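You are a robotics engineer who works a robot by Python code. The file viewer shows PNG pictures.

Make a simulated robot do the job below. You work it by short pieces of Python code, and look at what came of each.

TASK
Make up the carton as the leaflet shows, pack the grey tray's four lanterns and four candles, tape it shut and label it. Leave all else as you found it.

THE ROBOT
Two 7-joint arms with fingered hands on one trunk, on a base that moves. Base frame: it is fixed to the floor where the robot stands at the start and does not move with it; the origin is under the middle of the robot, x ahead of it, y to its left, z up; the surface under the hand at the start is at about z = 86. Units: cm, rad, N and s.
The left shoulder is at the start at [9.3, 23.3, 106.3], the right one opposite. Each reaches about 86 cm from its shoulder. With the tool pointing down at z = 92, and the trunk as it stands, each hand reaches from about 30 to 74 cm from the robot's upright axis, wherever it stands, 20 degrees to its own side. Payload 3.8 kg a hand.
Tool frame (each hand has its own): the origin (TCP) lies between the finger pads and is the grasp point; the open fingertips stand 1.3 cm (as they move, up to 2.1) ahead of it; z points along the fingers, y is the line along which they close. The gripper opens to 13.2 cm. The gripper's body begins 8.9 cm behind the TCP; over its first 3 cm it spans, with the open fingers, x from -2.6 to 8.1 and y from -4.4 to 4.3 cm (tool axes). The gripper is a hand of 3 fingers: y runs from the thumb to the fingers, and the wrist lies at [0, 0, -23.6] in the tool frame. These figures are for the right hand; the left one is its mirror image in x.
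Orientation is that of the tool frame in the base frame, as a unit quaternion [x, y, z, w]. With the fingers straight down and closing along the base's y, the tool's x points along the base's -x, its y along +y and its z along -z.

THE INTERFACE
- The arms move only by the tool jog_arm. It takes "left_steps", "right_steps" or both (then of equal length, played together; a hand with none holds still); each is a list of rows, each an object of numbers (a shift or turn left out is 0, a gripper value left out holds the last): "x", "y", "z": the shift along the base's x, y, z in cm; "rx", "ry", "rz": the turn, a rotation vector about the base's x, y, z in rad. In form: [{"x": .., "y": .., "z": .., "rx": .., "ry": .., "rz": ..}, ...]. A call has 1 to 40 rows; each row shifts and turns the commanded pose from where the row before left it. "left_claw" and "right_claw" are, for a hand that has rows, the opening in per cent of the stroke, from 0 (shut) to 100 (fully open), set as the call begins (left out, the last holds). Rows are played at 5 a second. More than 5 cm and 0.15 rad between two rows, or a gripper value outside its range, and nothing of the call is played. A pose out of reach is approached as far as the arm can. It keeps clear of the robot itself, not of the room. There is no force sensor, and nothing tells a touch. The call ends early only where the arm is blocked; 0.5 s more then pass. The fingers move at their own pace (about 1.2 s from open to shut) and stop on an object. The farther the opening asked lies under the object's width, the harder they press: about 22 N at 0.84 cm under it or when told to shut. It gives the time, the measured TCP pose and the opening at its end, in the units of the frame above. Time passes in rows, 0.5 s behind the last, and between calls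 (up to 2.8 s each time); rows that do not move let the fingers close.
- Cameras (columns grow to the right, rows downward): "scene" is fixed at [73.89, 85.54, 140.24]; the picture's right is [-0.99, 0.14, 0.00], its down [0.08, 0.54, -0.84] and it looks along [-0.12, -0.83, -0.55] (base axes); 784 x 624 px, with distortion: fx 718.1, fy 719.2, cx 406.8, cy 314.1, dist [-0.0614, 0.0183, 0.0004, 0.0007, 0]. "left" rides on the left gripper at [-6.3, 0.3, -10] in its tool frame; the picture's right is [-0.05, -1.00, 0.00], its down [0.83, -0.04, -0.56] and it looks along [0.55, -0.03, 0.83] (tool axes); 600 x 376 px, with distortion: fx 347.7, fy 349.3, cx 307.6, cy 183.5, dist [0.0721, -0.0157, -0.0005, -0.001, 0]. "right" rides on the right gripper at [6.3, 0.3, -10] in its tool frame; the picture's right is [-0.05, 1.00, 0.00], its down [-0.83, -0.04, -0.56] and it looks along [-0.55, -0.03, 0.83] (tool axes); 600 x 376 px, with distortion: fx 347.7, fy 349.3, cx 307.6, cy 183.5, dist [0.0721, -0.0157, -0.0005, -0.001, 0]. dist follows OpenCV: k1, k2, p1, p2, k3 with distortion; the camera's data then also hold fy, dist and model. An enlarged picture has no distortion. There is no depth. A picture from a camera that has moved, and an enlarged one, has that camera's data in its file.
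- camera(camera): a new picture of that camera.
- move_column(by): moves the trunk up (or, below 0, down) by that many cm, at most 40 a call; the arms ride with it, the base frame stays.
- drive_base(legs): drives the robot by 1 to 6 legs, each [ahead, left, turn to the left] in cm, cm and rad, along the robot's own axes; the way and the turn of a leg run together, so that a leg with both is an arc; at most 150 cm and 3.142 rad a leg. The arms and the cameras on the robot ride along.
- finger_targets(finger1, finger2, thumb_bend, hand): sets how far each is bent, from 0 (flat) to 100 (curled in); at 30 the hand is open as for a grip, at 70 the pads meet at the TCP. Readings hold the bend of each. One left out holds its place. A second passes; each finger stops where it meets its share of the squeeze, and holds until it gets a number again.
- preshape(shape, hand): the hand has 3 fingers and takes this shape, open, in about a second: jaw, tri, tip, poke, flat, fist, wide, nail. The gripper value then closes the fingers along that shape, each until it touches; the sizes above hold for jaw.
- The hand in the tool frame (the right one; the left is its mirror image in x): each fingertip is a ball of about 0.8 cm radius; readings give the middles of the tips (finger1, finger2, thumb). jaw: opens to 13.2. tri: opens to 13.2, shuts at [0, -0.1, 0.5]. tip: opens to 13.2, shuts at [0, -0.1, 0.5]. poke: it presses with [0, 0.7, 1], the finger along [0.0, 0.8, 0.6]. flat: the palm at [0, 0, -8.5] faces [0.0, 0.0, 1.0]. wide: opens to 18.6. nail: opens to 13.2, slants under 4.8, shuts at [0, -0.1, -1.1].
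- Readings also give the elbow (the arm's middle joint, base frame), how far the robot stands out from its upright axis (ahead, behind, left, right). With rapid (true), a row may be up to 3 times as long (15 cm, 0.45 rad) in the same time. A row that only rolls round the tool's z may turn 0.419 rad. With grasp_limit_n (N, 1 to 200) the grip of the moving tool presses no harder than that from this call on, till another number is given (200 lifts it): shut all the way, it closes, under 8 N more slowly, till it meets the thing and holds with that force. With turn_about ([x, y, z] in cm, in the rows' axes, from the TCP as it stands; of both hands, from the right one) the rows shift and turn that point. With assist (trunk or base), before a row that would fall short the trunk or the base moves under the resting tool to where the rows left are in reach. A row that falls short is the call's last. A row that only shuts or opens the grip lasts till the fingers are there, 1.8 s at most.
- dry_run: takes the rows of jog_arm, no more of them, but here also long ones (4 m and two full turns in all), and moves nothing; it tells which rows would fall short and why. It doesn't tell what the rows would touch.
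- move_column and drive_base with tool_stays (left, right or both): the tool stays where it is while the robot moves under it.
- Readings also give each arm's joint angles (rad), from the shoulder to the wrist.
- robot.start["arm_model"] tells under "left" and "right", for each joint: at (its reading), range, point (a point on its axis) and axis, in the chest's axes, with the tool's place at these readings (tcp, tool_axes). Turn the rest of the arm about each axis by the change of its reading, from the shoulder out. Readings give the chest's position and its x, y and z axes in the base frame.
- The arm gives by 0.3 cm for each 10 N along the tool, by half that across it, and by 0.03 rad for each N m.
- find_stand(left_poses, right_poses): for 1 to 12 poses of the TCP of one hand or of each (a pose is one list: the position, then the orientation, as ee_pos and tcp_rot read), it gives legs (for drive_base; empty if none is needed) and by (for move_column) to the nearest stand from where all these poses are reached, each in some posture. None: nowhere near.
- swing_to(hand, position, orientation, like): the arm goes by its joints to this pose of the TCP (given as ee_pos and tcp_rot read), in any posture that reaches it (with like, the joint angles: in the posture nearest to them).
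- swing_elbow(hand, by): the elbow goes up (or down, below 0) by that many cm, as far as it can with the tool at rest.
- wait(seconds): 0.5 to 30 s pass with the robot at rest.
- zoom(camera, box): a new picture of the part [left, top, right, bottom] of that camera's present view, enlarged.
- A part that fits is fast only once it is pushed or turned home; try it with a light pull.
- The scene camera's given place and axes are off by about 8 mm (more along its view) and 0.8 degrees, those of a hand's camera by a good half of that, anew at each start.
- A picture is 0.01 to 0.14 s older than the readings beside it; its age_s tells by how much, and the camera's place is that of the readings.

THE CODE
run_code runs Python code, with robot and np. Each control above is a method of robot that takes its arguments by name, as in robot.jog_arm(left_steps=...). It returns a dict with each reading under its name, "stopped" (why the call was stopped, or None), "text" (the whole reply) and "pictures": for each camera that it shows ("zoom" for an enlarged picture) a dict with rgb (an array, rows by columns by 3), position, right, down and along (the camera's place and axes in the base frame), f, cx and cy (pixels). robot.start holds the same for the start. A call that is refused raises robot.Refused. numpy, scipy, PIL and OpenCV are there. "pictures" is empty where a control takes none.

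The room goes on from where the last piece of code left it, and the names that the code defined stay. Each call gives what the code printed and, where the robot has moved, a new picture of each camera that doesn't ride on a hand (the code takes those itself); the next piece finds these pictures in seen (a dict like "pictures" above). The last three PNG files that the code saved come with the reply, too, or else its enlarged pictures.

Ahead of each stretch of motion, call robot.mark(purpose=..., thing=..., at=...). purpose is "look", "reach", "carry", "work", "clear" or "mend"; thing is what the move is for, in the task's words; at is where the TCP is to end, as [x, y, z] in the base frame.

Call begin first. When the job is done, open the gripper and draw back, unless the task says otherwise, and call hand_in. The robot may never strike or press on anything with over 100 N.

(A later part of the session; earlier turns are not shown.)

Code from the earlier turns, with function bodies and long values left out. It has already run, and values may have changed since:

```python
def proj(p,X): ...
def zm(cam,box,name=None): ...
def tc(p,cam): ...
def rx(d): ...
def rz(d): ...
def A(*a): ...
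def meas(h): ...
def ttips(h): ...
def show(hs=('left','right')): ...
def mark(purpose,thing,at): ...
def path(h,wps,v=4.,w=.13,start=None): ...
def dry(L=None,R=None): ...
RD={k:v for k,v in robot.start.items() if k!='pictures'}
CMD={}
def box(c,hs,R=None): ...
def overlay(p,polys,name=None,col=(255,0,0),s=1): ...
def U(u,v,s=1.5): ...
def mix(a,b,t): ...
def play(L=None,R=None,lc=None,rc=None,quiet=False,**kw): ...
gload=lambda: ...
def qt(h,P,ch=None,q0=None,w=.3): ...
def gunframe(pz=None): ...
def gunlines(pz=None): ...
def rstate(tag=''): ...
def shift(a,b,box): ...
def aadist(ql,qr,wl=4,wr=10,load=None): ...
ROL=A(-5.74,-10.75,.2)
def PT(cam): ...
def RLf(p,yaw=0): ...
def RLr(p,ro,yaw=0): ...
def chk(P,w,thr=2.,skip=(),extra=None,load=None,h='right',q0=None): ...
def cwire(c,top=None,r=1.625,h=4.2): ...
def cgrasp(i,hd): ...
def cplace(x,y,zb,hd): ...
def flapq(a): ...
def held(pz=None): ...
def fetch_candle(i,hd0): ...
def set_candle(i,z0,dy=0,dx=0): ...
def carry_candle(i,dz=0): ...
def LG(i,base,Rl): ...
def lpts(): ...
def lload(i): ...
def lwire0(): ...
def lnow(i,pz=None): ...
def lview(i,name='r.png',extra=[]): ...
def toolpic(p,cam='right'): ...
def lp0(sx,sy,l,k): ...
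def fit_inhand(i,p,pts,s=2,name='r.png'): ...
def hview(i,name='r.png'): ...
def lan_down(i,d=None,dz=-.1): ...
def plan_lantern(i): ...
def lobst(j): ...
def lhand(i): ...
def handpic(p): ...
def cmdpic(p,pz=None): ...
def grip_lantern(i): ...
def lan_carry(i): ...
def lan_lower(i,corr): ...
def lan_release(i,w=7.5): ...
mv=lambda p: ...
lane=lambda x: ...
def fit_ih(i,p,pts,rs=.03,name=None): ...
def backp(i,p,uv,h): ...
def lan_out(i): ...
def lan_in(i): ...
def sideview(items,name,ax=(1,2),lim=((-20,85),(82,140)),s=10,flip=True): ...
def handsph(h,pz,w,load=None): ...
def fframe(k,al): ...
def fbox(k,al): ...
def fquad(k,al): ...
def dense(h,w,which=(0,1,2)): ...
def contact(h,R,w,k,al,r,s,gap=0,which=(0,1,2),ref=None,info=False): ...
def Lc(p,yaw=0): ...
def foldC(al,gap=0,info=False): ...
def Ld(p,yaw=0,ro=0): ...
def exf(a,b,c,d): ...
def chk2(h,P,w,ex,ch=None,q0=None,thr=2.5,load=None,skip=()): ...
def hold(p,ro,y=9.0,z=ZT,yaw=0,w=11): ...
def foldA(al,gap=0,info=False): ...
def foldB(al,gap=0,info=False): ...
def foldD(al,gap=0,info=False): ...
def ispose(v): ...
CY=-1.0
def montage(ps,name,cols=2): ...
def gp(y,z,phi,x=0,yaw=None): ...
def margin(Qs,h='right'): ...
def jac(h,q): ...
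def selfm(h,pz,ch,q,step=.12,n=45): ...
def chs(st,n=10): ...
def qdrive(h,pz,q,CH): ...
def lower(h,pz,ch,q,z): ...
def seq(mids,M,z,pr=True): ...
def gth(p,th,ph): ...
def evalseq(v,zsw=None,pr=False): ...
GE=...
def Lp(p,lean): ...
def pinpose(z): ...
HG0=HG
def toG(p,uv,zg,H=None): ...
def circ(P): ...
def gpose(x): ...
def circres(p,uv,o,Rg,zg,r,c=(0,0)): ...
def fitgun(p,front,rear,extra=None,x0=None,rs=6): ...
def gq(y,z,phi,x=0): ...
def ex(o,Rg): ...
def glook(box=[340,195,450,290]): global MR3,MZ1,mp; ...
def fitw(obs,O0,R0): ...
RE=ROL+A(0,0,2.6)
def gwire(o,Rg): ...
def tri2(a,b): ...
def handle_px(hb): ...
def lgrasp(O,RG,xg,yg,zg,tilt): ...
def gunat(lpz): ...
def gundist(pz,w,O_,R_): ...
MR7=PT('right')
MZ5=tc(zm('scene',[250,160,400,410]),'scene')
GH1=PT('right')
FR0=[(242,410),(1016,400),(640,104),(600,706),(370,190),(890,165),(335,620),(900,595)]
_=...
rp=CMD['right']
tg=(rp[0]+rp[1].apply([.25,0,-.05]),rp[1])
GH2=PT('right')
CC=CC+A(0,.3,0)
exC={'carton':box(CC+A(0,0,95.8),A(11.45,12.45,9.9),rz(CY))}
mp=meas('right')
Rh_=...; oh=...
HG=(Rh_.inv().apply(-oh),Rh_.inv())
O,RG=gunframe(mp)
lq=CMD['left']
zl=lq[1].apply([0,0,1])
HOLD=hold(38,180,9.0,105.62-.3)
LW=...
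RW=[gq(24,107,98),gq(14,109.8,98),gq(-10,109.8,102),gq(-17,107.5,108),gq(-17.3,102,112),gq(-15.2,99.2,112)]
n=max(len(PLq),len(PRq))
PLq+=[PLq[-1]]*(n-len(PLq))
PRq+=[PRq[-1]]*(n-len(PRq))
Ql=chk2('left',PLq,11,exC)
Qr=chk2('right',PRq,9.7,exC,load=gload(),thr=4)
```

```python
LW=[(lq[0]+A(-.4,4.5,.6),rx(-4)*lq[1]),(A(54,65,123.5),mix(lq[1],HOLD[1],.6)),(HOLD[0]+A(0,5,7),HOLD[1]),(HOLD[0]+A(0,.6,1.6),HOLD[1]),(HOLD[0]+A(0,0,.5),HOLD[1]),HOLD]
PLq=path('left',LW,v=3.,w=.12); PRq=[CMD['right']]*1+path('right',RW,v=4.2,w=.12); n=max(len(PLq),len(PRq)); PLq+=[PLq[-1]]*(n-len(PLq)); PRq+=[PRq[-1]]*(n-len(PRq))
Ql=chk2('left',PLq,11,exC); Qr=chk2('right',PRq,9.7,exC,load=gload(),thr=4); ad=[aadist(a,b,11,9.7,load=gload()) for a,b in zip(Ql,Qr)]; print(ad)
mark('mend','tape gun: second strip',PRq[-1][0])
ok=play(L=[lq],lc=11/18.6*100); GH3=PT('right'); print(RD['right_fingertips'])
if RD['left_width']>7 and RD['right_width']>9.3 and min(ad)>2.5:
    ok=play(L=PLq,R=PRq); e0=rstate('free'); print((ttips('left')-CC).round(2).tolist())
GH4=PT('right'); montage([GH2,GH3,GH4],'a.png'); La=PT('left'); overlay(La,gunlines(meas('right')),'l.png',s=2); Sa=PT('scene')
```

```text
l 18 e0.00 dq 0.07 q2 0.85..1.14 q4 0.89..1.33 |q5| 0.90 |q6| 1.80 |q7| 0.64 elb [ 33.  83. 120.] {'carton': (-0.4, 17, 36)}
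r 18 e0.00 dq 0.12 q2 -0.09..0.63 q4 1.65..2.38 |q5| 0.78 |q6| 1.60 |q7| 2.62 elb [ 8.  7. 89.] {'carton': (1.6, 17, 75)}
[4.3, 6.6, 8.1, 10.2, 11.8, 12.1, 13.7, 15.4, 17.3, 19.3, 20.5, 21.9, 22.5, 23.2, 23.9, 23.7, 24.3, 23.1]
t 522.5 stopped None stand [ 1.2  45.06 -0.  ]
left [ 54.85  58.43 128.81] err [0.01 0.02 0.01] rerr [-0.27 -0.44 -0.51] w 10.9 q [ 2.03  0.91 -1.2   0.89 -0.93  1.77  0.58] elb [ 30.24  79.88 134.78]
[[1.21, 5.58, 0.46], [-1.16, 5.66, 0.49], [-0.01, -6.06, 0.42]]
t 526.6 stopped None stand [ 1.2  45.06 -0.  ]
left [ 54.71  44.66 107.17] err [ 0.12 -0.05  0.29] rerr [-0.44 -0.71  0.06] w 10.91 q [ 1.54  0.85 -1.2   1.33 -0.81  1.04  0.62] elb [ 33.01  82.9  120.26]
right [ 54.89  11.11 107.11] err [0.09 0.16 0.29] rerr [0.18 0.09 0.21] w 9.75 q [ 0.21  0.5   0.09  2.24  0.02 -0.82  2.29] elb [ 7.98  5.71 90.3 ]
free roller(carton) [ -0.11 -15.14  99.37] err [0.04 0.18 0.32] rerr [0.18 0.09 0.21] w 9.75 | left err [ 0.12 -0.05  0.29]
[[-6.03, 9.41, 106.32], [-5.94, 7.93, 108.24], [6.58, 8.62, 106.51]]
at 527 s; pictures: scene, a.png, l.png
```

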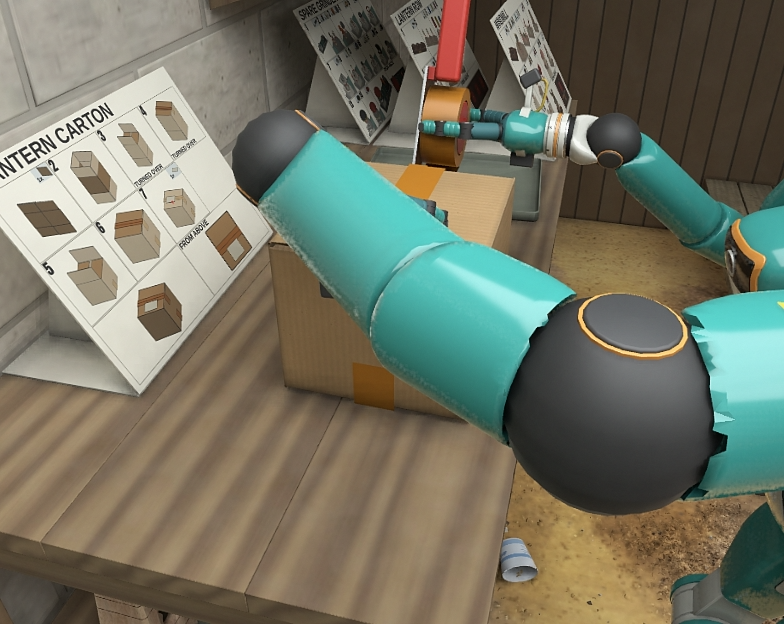

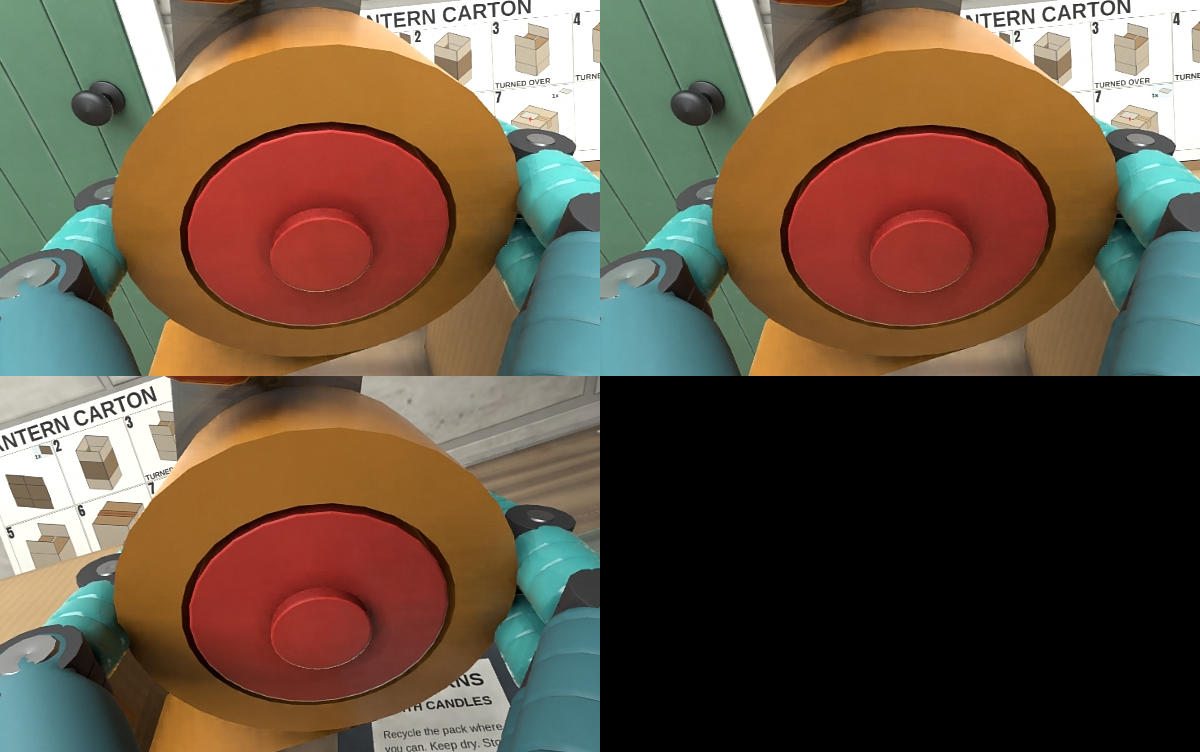

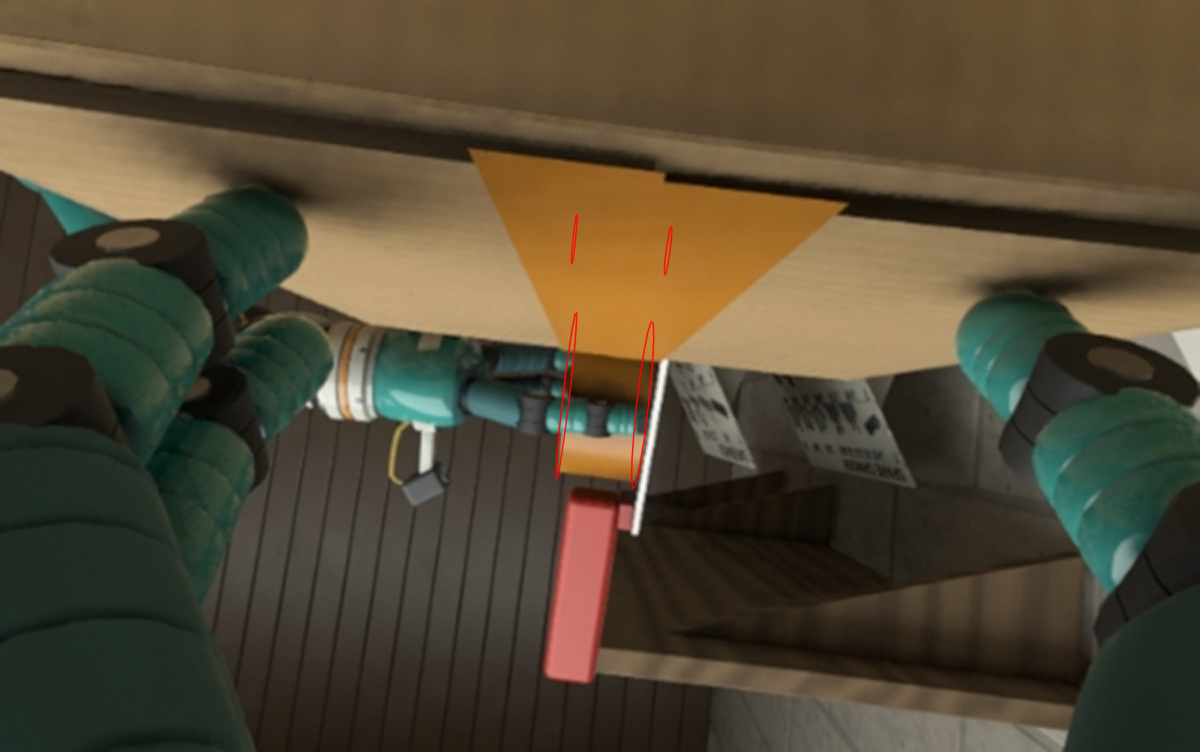

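```python
OFF=A(.1,.15,.2)
mark('work','tape gun: tape along the top seam',gq(13.1,99.7,8)[0])
ok=play(R=[gq(y,99.4,112) for y in(-14.5,-13.9,-13.4,-13.0)],quiet=True); e1=rstate('touch')
GF=PT('right'); montage([GH4,GF],'a.png'); Sa2=PT('scene'); print('carton shift px',shift(Sa,Sa2,[275,340,400,410]))
```

```text
touch roller(carton) [  0.05 -13.63  99.31] err [ 0.14 -0.48  0.11] rerr [-0.58  0.24  0.01] w 9.74 | left err [ 0.12 -0.05  0.29]
carton shift px [ 0.2  -0.09]
at 528 s; pictures: scene, a.png
```

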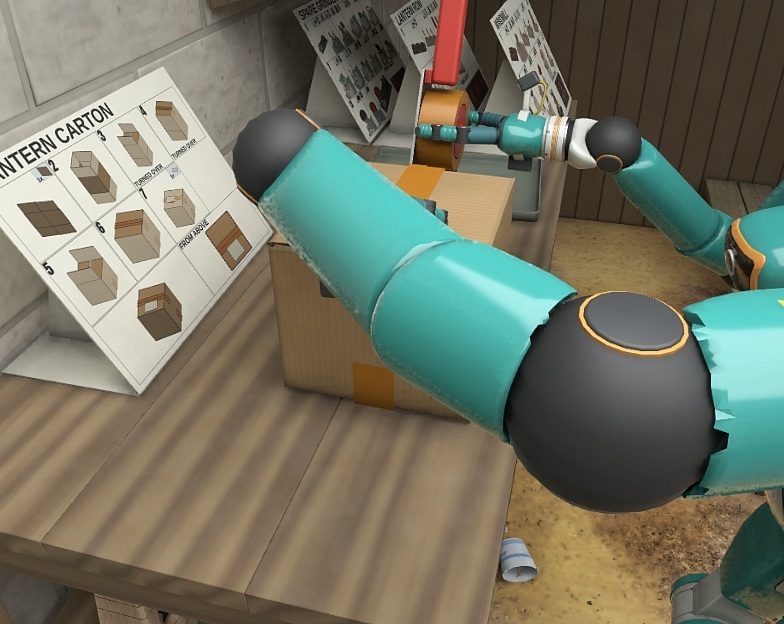

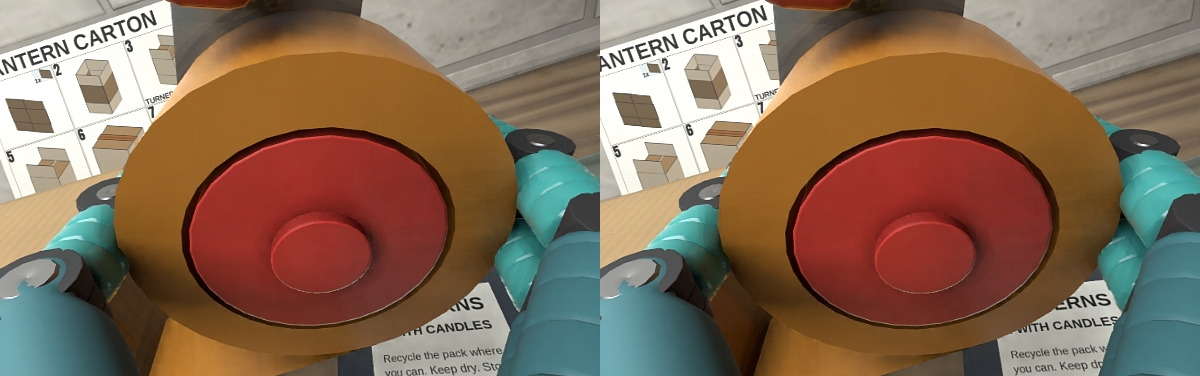

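```python
T1=[(-13.0,100.7,112),(-13.0,102.2,111.5),(-13.0,103.6,110.5),(-13.05,104.7,109.5),(-13.15,105.5,108),(-13.1,106.03,106),(-12.8,106.45,104),(-12.4,106.73,101),(-11.85,106.83,98),(-11.1,106.76,95),(-10.0,106.66,92),(-8.5,106.64,90)]
ok=play(R=[gq(*k) for k in T1],quiet=True); e1=rstate('top')
GF=PT('right'); montage([GH4,GF],'a.png'); Sa2=PT('scene'); print('carton shift px',shift(Sa,Sa2,[275,340,400,410]))
z=tc(zm('scene',[380,130,480,210]),'scene'); overlay(z,gunlines(meas('right')),'b.png',s=1.3)
```

```text
top roller(carton) [ -0.04  -8.36 106.98] err [0.06 0.29 0.54] rerr [0.91 0.21 0.02] w 9.65 | left err [ 0.09 -0.03  0.29]
carton shift px [ 0.17 -0.03]
at 531 s; pictures: scene, a.png, b.png
```

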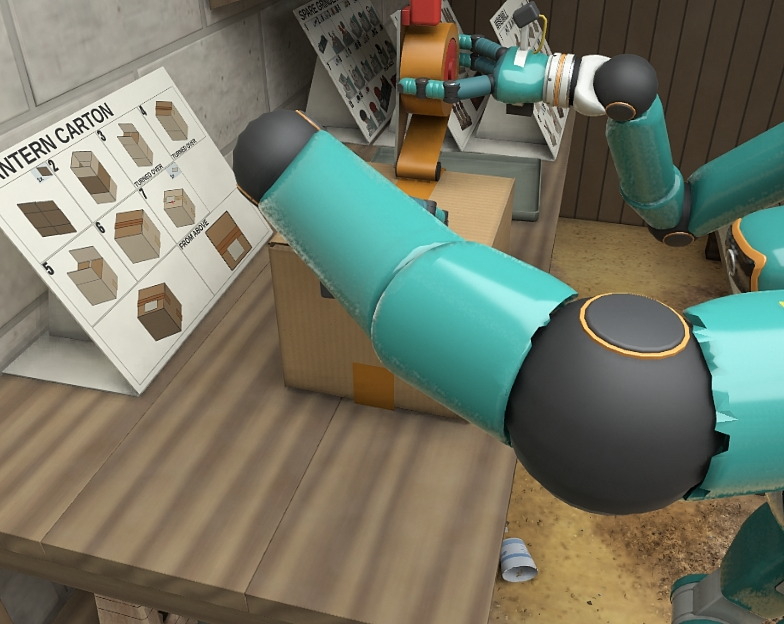

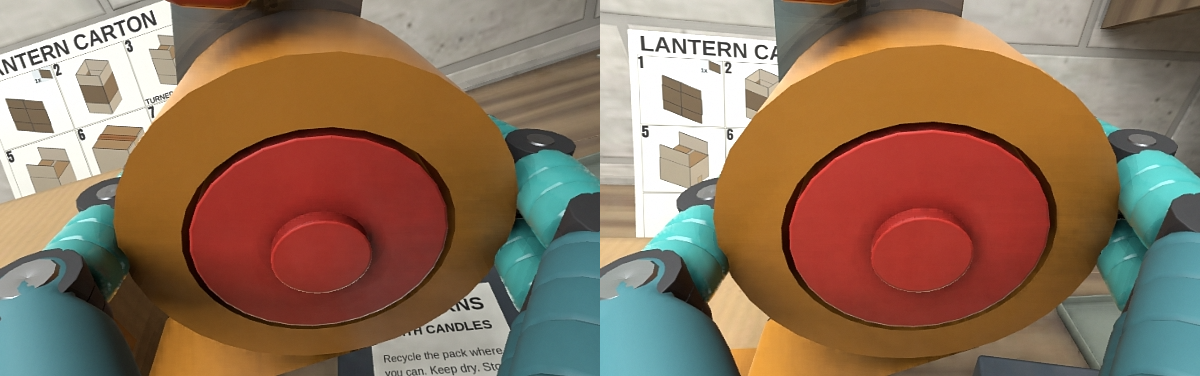

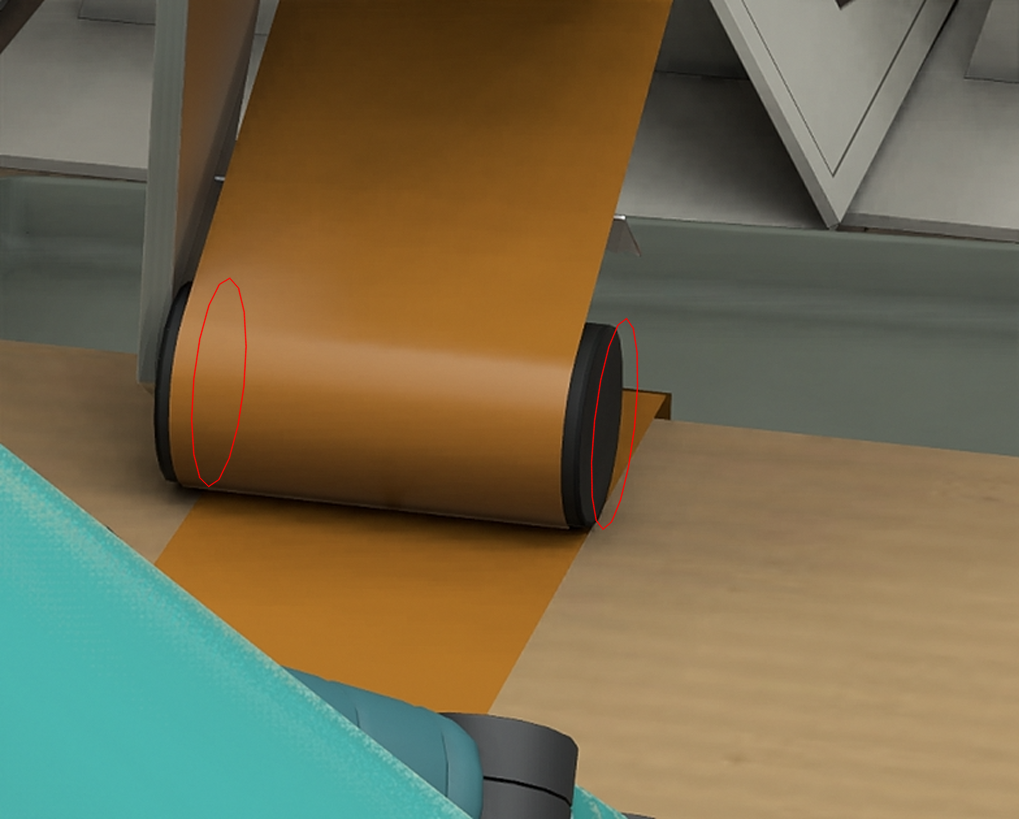

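```python
T2=[(y,106.7,89) for y in np.linspace(-6.8,9.0,9)]
ok=play(R=[gq(*k) for k in T2],quiet=True); e1=rstate('top'); show()
La=PT('left'); overlay(La,gunlines(meas('right')),'l.png',s=2); GF=PT('right'); montage([GH4,GF],'a.png')
PIN=pinpose(105.6-.35); lq=CMD['left']
LW=[(lq[0]+A(0,1.8,2.6),lq[1]),(A(51.5,52.5,114.5),Lp(43,2)),(A(44.5,57,123.5),Lp(54,8)),(A(43,52,132),Lp(66,14)),(A(47,39,131),Lp(77,18)),(A(53,30.5,119),Lp(80,20)),(PIN[0]+A(0,0,3),PIN[1]),(PIN[0]+A(0,0,1),PIN[1]),PIN]
PLp=path('left',LW,v=4.4,w=.14); n=len(PLp)
rot=[(np.interp(ph,[40,89],[10.6,9.0]),106.76,ph) for ph in np.linspace(89,40,9)[1:]]
TR=[(9.0,106.7,89)]*4+[(9.0,106.72,87)]+rot; TR+=[TR[-1]]*(n-len(TR)); PRr=[gq(*k) for k in TR]
Ql,e=qt('left',PLp); Qr,e2=qt('right',PRr); ad=[aadist(a,b,11,9.6,load=gload()) for a,b in zip(Ql,Qr)]; print(ad); dry(L=PLp,R=PRr)
```

```text
top roller(carton) [ -0.05   9.39 106.93] err [0.06 0.54 0.43] rerr [ 0.76  0.16 -0.17] w 9.64 | left err [ 0.06 -0.02  0.23]
t 533.0 stopped None stand [ 1.2  45.06 -0.  ]
left [ 54.64  44.69 107.11] err [ 0.06 -0.02  0.23] rerr [-0.5  -0.8   0.11] w 11.07 q [ 1.54  0.85 -1.2   1.33 -0.81  1.04  0.62] elb [ 33.01  82.9  120.26]
right [ 55.42  39.31 117.69] err [0.07 0.39 0.35] rerr [ 0.76  0.16 -0.17] w 9.64 q [ 0.88  0.19 -0.59  2.14 -0.58 -1.53  2.15] elb [26.78 20.5  96.62]
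[3.2, 4.4, 6.4, 7.2, 9.0, 10.3, 6.3, 3.1, 4.0, 6.0, 6.7, 7.7, 10.5, 10.2, 9.9, 8.3, 7.7, 6.9, 7.7, 7.0, 6.4]
every row is in reach
left fingertips at the last pose, as now bent (base frame): [[56.6, 8.7, 106.0], [55.5, 6.6, 106.3], [66.9, 2.9, 110.5]]
right fingertips at the last pose, as now bent (base frame): [[70.1, 24.2, 123.5], [69.3, 22.3, 122.3], [72.6, 28.6, 113.1]]
at 533 s; pictures: scene, l.png, a.png
```

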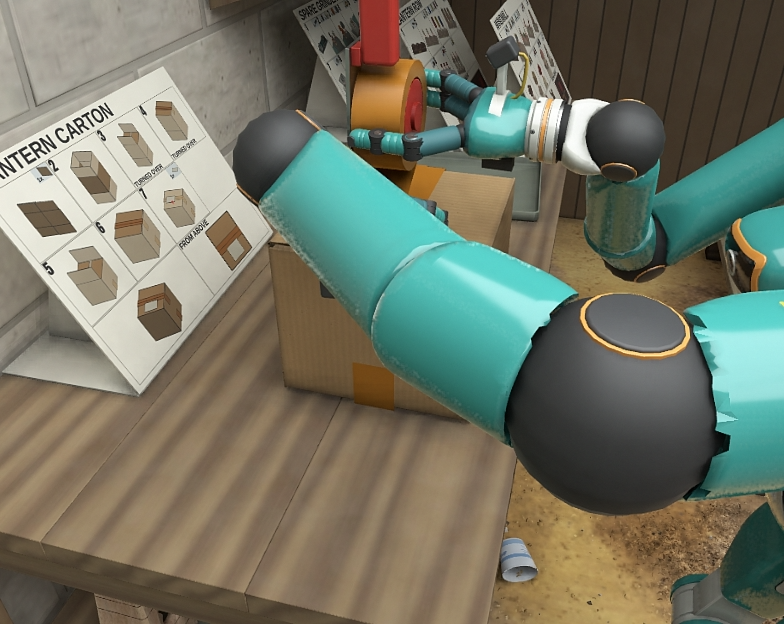

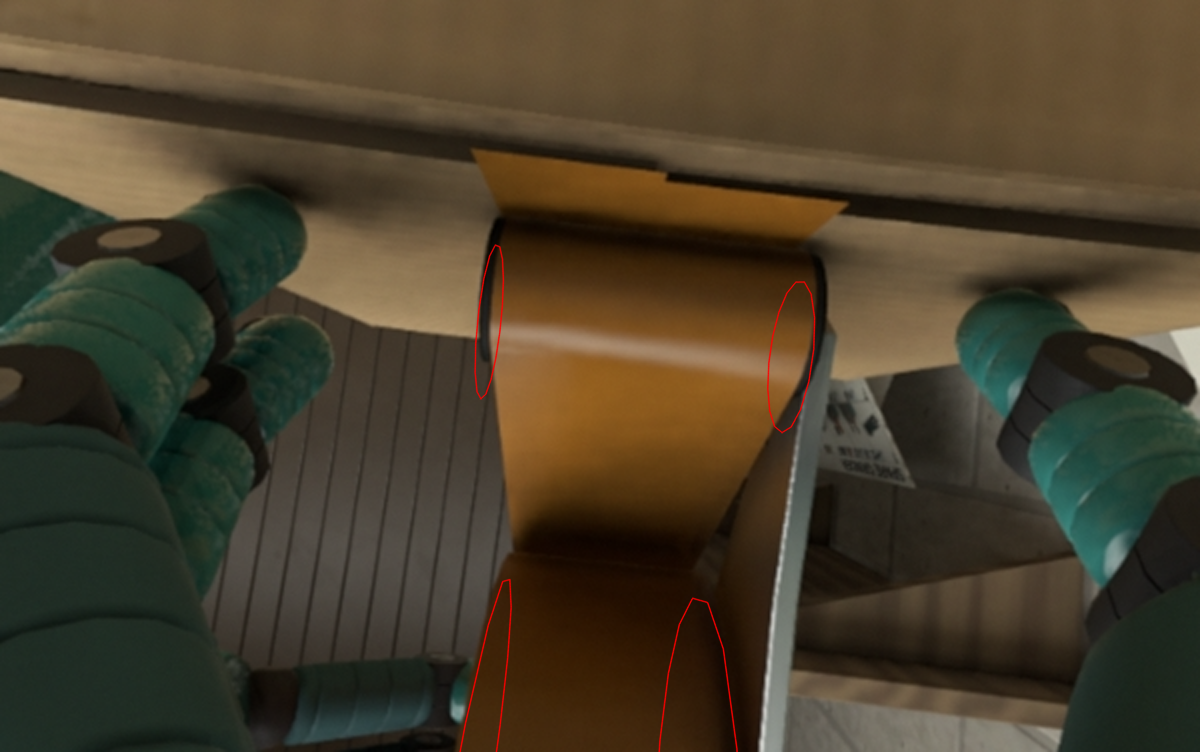

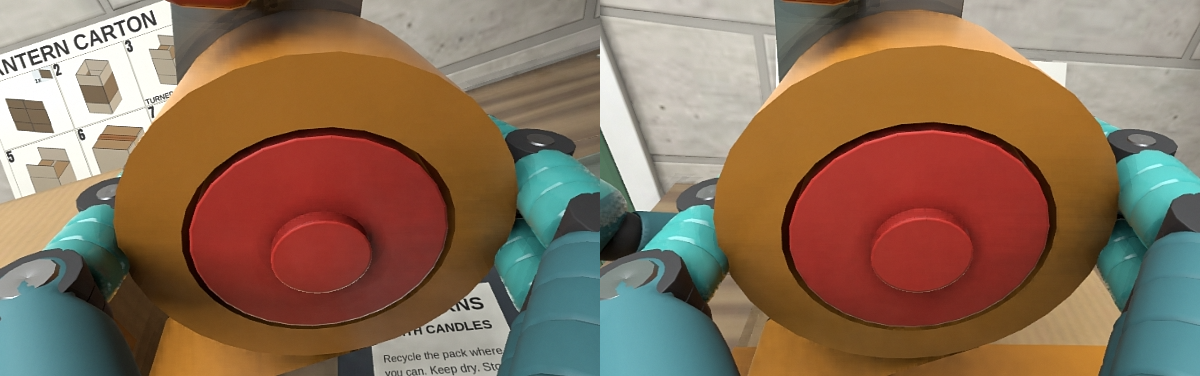

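```python
mark('work','carton: steady it while taping',PIN[0])
ok=play(L=PLp,R=PRr); e1=rstate('corner'); print((ttips('left')-CC).round(2).tolist())
GF=PT('right'); montage([GH4,GF],'a.png'); Sa2=PT('scene'); print('carton shift px',shift(Sa,Sa2,[275,340,400,410]))
MZ1=tc(zm('scene',[330,205,440,295]),'scene'); overlay(MZ1,gwire(*gunframe(meas('right'))),'b.png',s=1.5)
```

```text
t 537.6 stopped None stand [ 1.2  45.06 -0.  ]
left [ 54.7   28.2  109.23] err [0.02 0.09 0.37] rerr [-0.02 -0.12 -0.42] w 10.97 q [ 2.08  0.23 -1.48  1.   -1.41  1.25  1.16] elb [ 32.97  58.87 130.57]
right [ 55.55  50.83 117.93] err [-0.   0.2  0. ] rerr [-0.28  0.21 -0.15] w 9.6 q [ 1.19  0.15 -0.9   1.85 -0.56 -1.67  1.61] elb [ 31.75  24.92 103.73]
corner roller(carton) [ -0.16  10.6  106.59] err [-0.06  0.15  0.03] rerr [-0.28  0.21 -0.15] w 9.6 | left err [0.02 0.09 0.37]
[[-5.3, -6.34, 106.39], [-5.55, -8.65, 106.82], [6.46, -7.81, 111.13]]
carton shift px [-0.24  0.5 ]
at 538 s; pictures: scene, a.png, b.png
```

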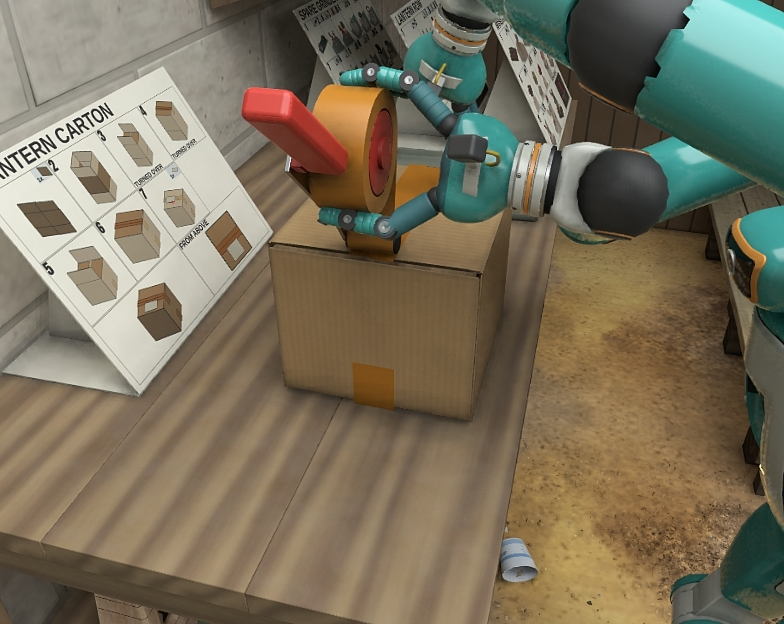

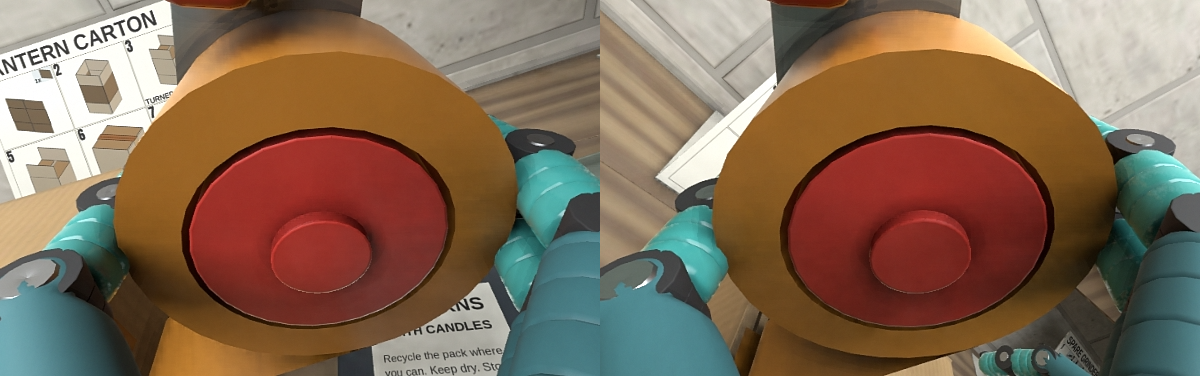

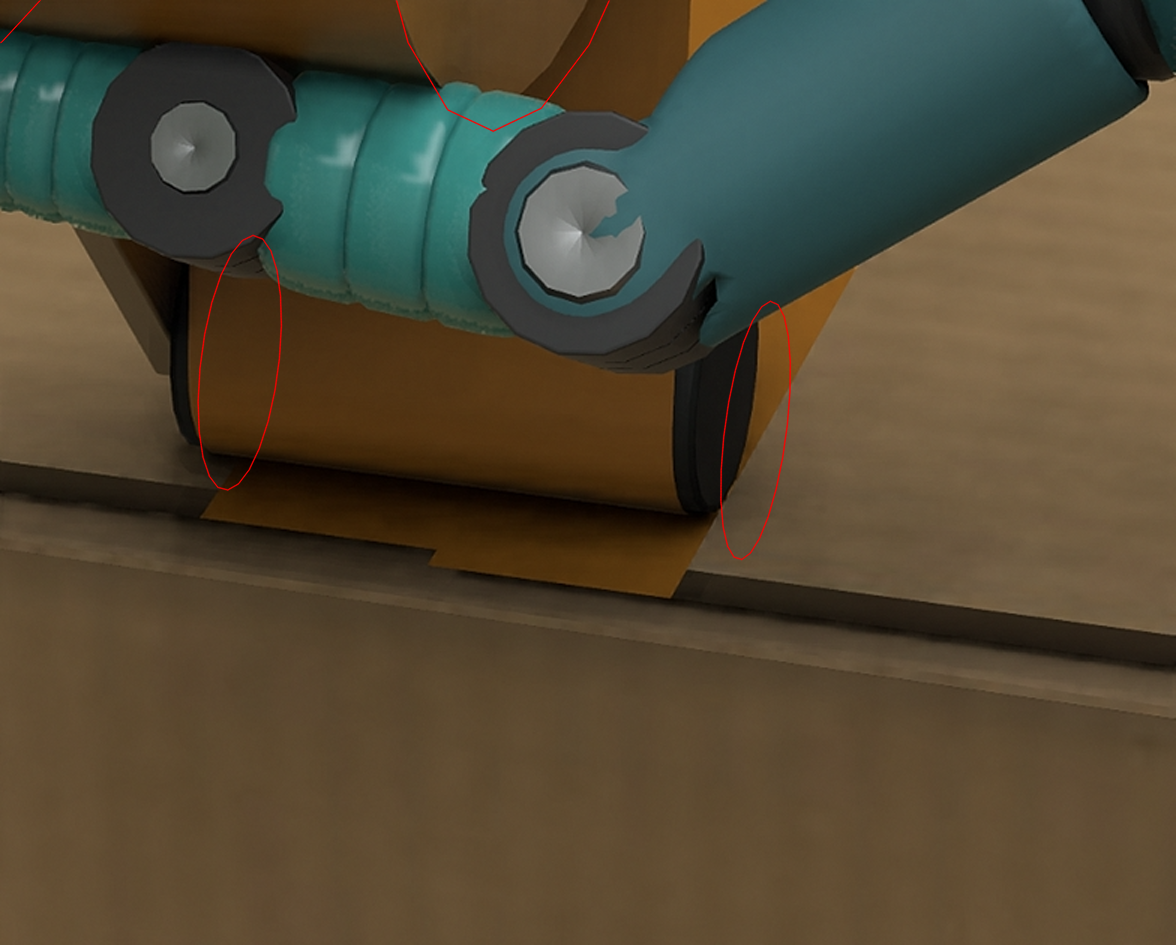

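```python
mark('work','tape gun: tape down the left wall',gq(13.0,99.6,12)[0])
T4=[(11.4,106.8,40),(12.1,106.82,39),(12.7,106.76,38),(13.15,106.45,36.5),(13.55,106.0,35)]
ok=play(R=[gq(*k) for k in T4],quiet=True); e1=rstate('edge')
def glook(box=[330,215,440,305]):
    global GF,MZ1
    GF=PT('right'); montage([GH4,GF],'a.png'); MZ1=tc(zm('scene',box),'scene'); overlay(MZ1,gwire(*gunframe(meas('right'))),'b.png',s=1.5)
glook()
```

```text
edge roller(carton) [  0.01  13.65 106.03] err [0.11 0.25 0.23] rerr [0.33 0.36 0.1 ] w 9.53 | left err [0.05 0.23 0.4 ]
at 539 s; pictures: scene, a.png, b.png
```

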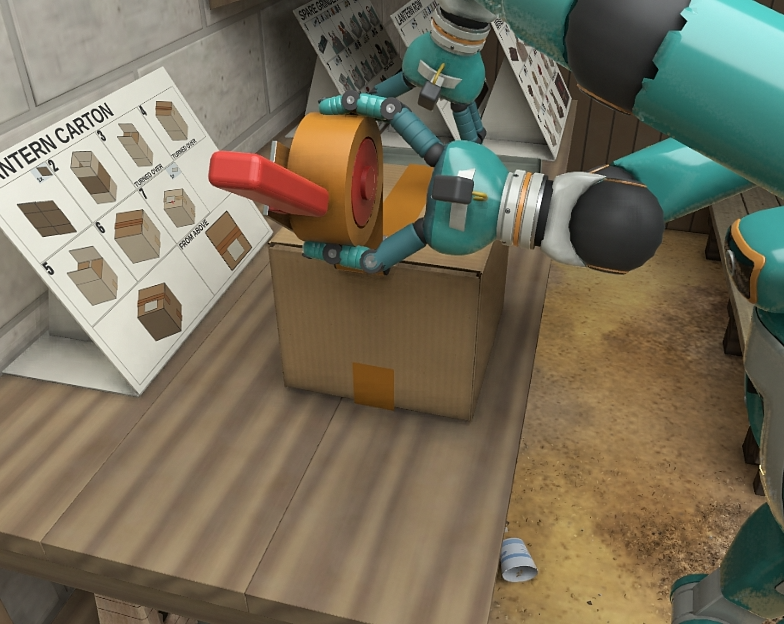

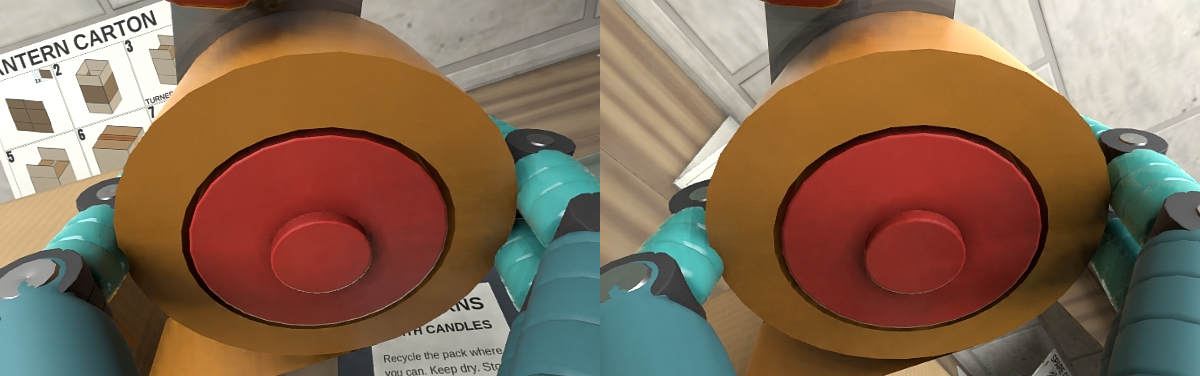

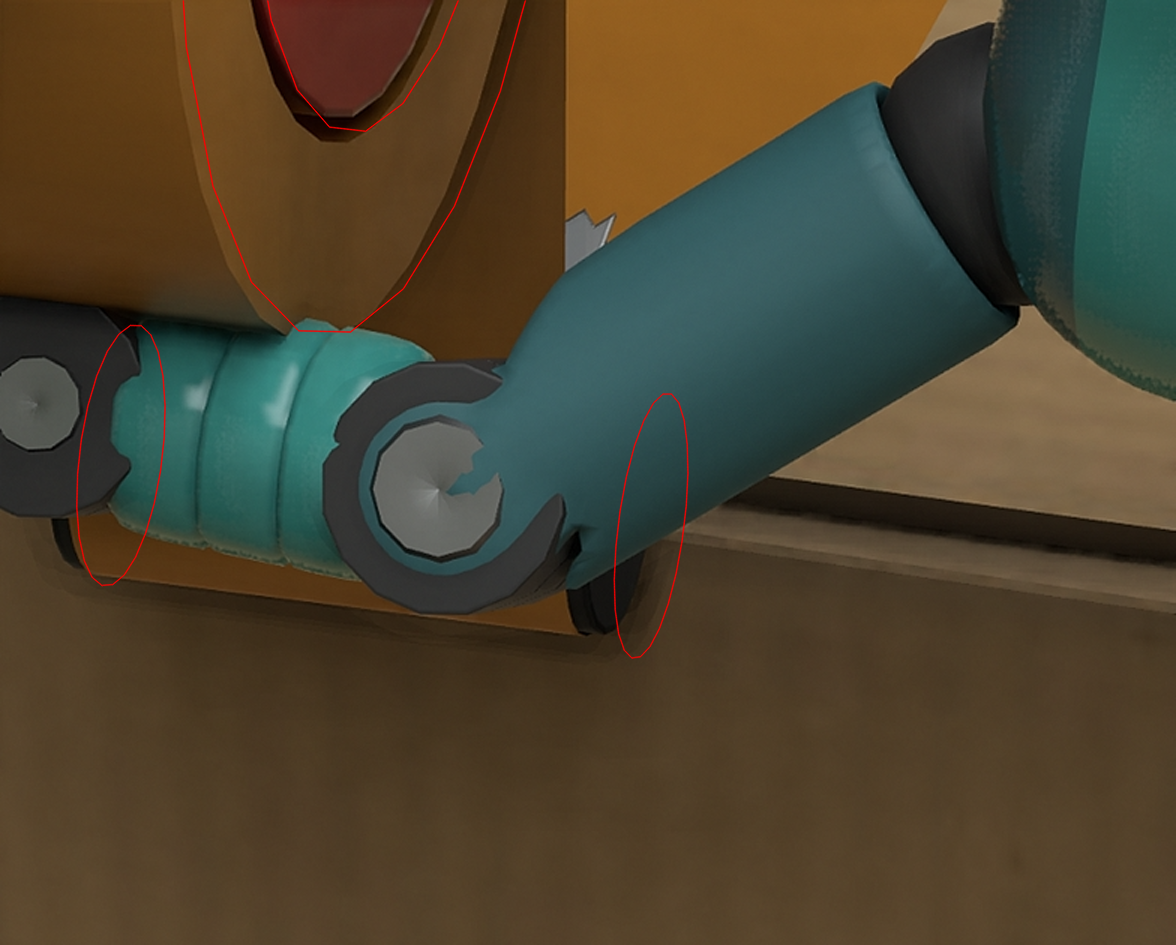

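```python
T5=[(13.85,105.4,33),(13.8,104.8,31),(13.5,104.35,29),(13.2,104.0,27)]
ok=play(R=[gq(*k) for k in T5],quiet=True); e1=rstate('wall'); glook([330,230,440,320])
Sa2=PT('scene'); print('carton shift px',shift(Sa,Sa2,[275,365,480,425]))
```

```text
wall roller(carton) [ -0.02  13.29 103.93] err [0.09 0.24 0.13] rerr [0.45 0.35 0.05] w 9.53 | left err [0.08 0.22 0.44]
carton shift px [-1.58  0.63]
at 541 s; pictures: scene, a.png, b.png
```

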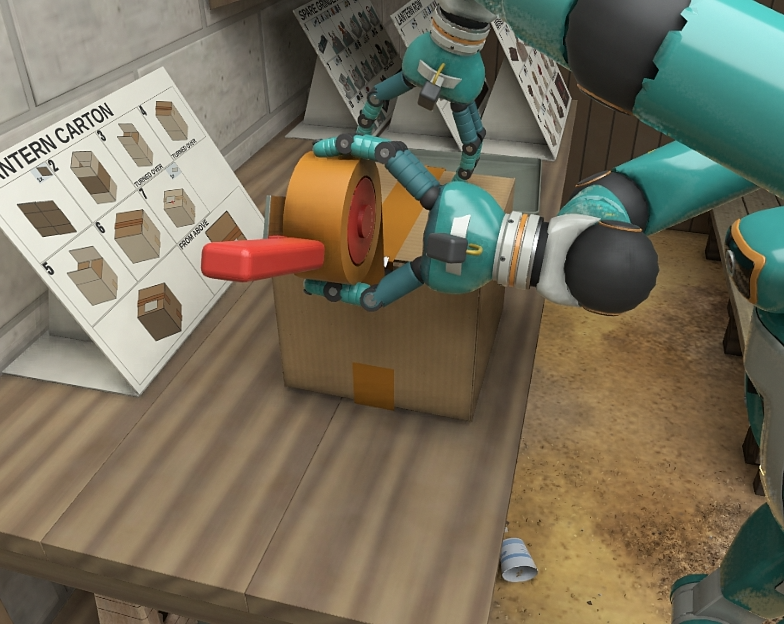

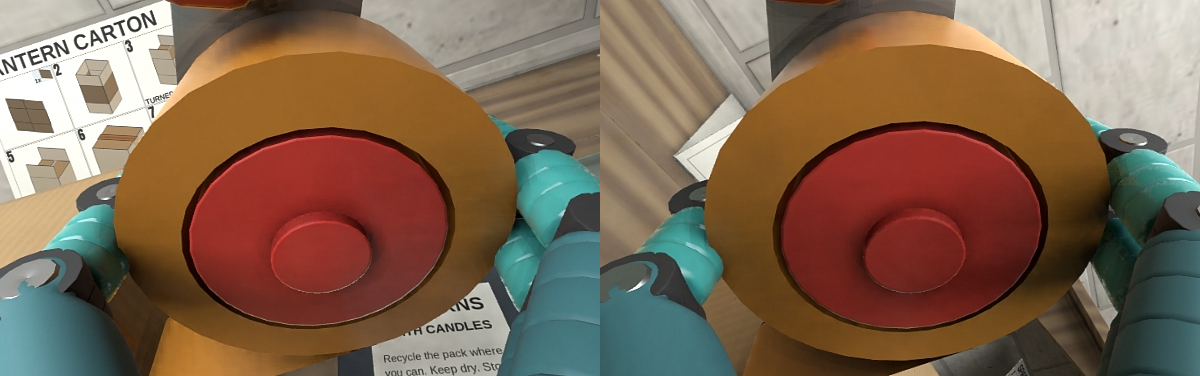

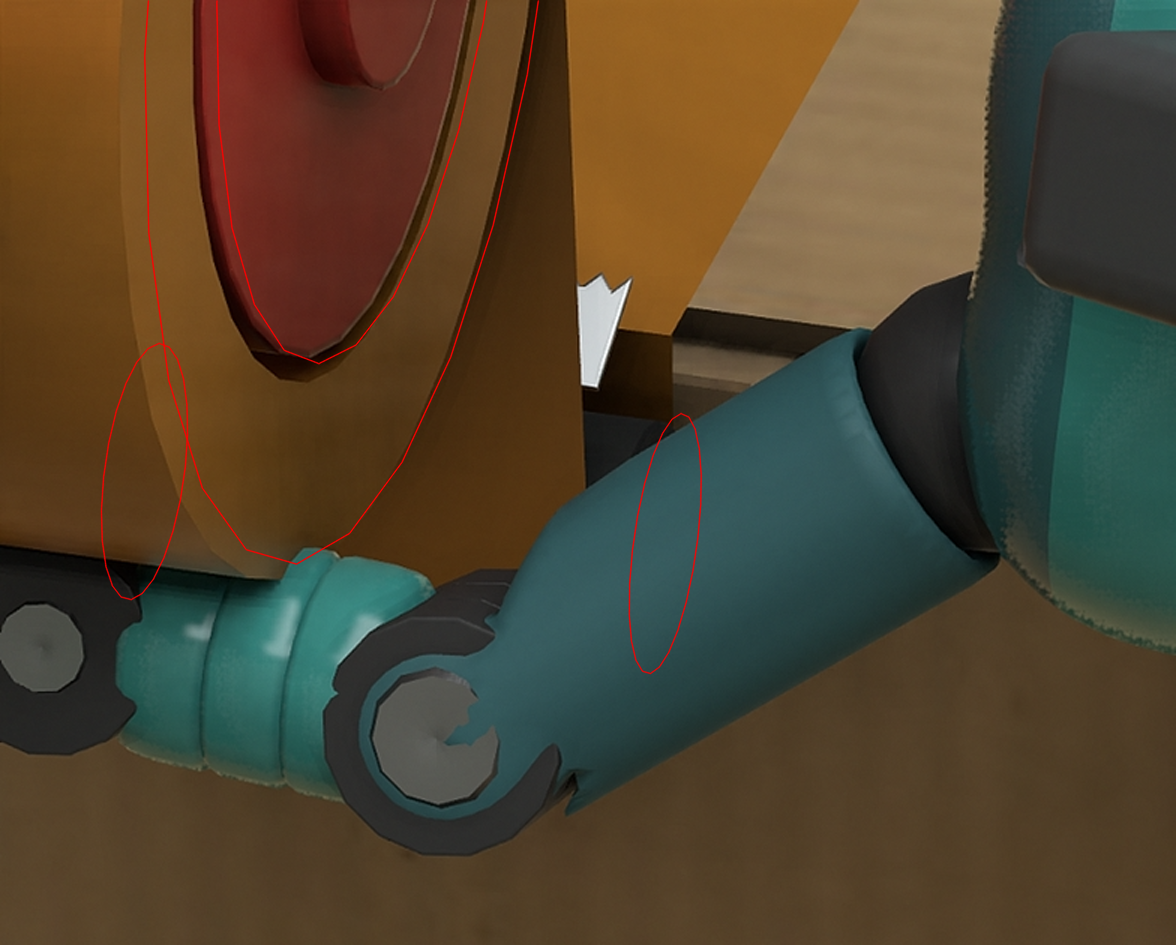

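```python
T6=[(13.0,103.6,25.5),(12.92,102.7,23),(12.9,101.6,20),(12.9,100.5,17),(12.9,99.6,15)]
ok=play(R=[gq(*k) for k in T6],quiet=True); e1=rstate('wall'); glook([320,235,450,365])
Sa2=PT('scene'); print('carton shift px',shift(Sa,Sa2,[275,375,480,425]))
```

```text
wall roller(carton) [ 0.12 13.43 99.4 ] err [ 0.23  0.68 -0.  ] rerr [1.19 0.09 0.05] w 9.53 | left err [0.07 0.22 0.4 ]
carton shift px [-0.06  0.58]
at 542 s; pictures: scene, a.png, b.png
```

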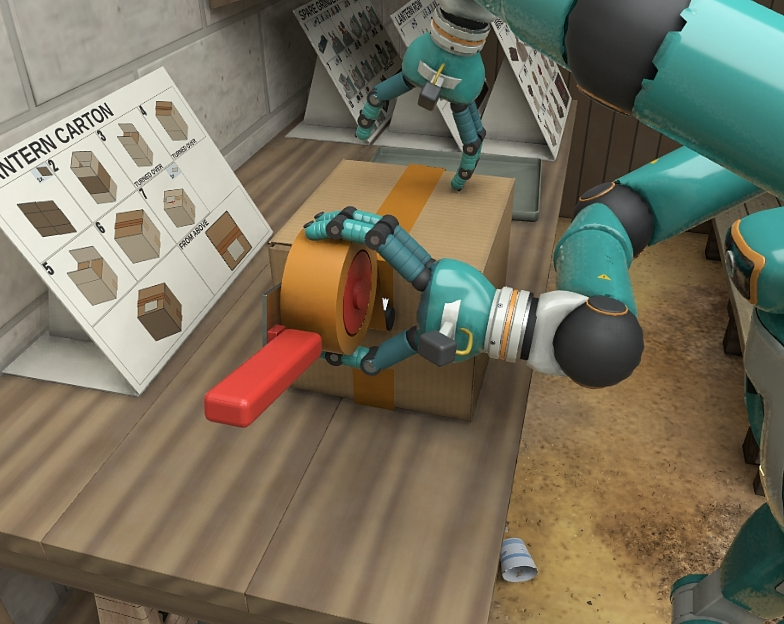

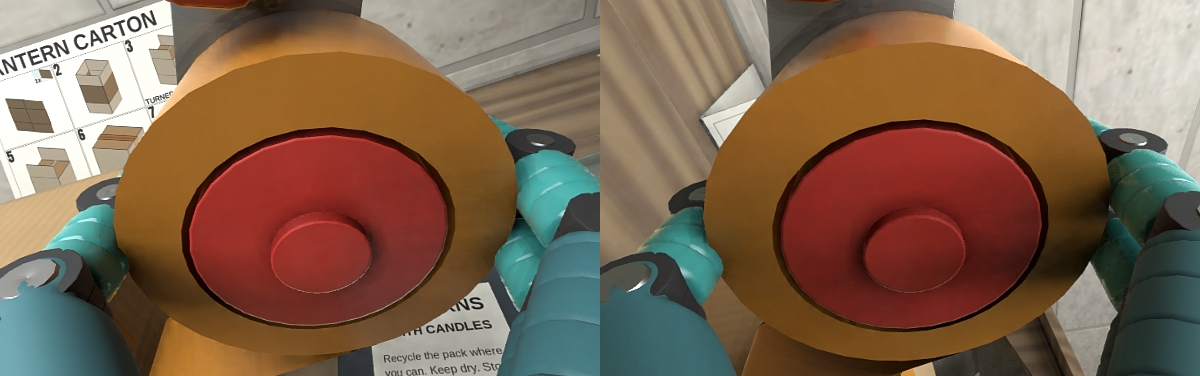

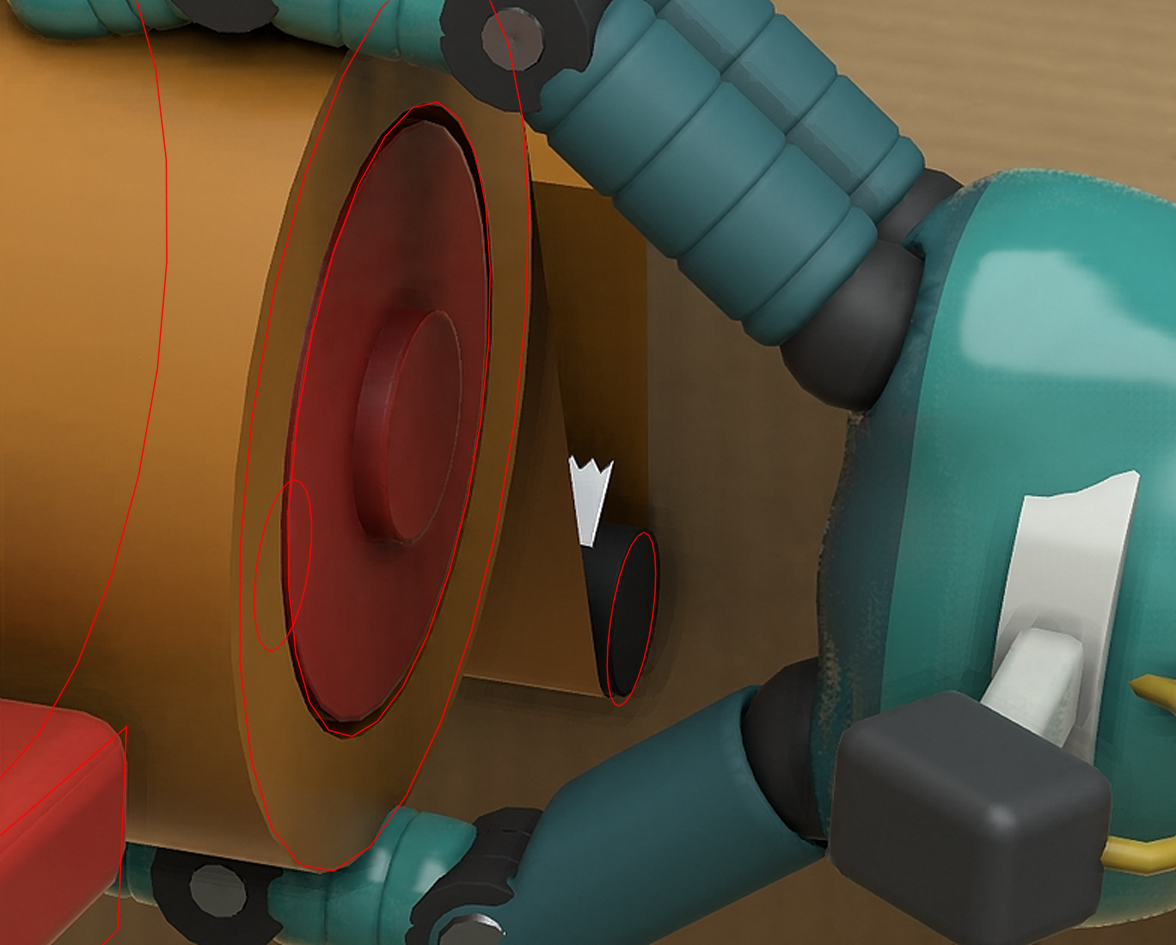

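```python
T7=[(12.95,99.55,22),(13.0,99.55,29),(13.0,99.55,36),(13.05,99.55,43),(13.05,99.55,49),(13.05,99.55,53),(13.05,99.55,56)]
P7=[gq(*k) for k in T7]; Qs=chk2('right',P7,9.6,exC,load=gload()); ql=np.array(RD['left_joint angles']); print('arms',min(aadist(ql,b,11,9.6,load=gload()) for b in Qs))
mark('work','tape gun: cut the tape',P7[-1][0])
ok=play(R=P7,quiet=True); e1=rstate('cut'); glook([330,240,440,345])
Sa2=PT('scene'); print('carton shift px',shift(Sa,Sa2,[275,375,480,425]))
```

```text
r 7 e0.00 dq 0.07 q2 0.07..0.14 q4 1.62..1.84 |q5| 0.70 |q6| 1.63 |q7| 1.94 elb [29. 24. 99.] {'carton': (-1.0, 0, 75)}
arms 6.7
cut roller(carton) [-0.09 13.64 99.53] err [0.03 0.74 0.18] rerr [0.99 0.11 0.32] w 9.46 | left err [0.09 0.24 0.43]
carton shift px [-1.81  1.07]
at 544 s; pictures: scene, a.png, b.png
```

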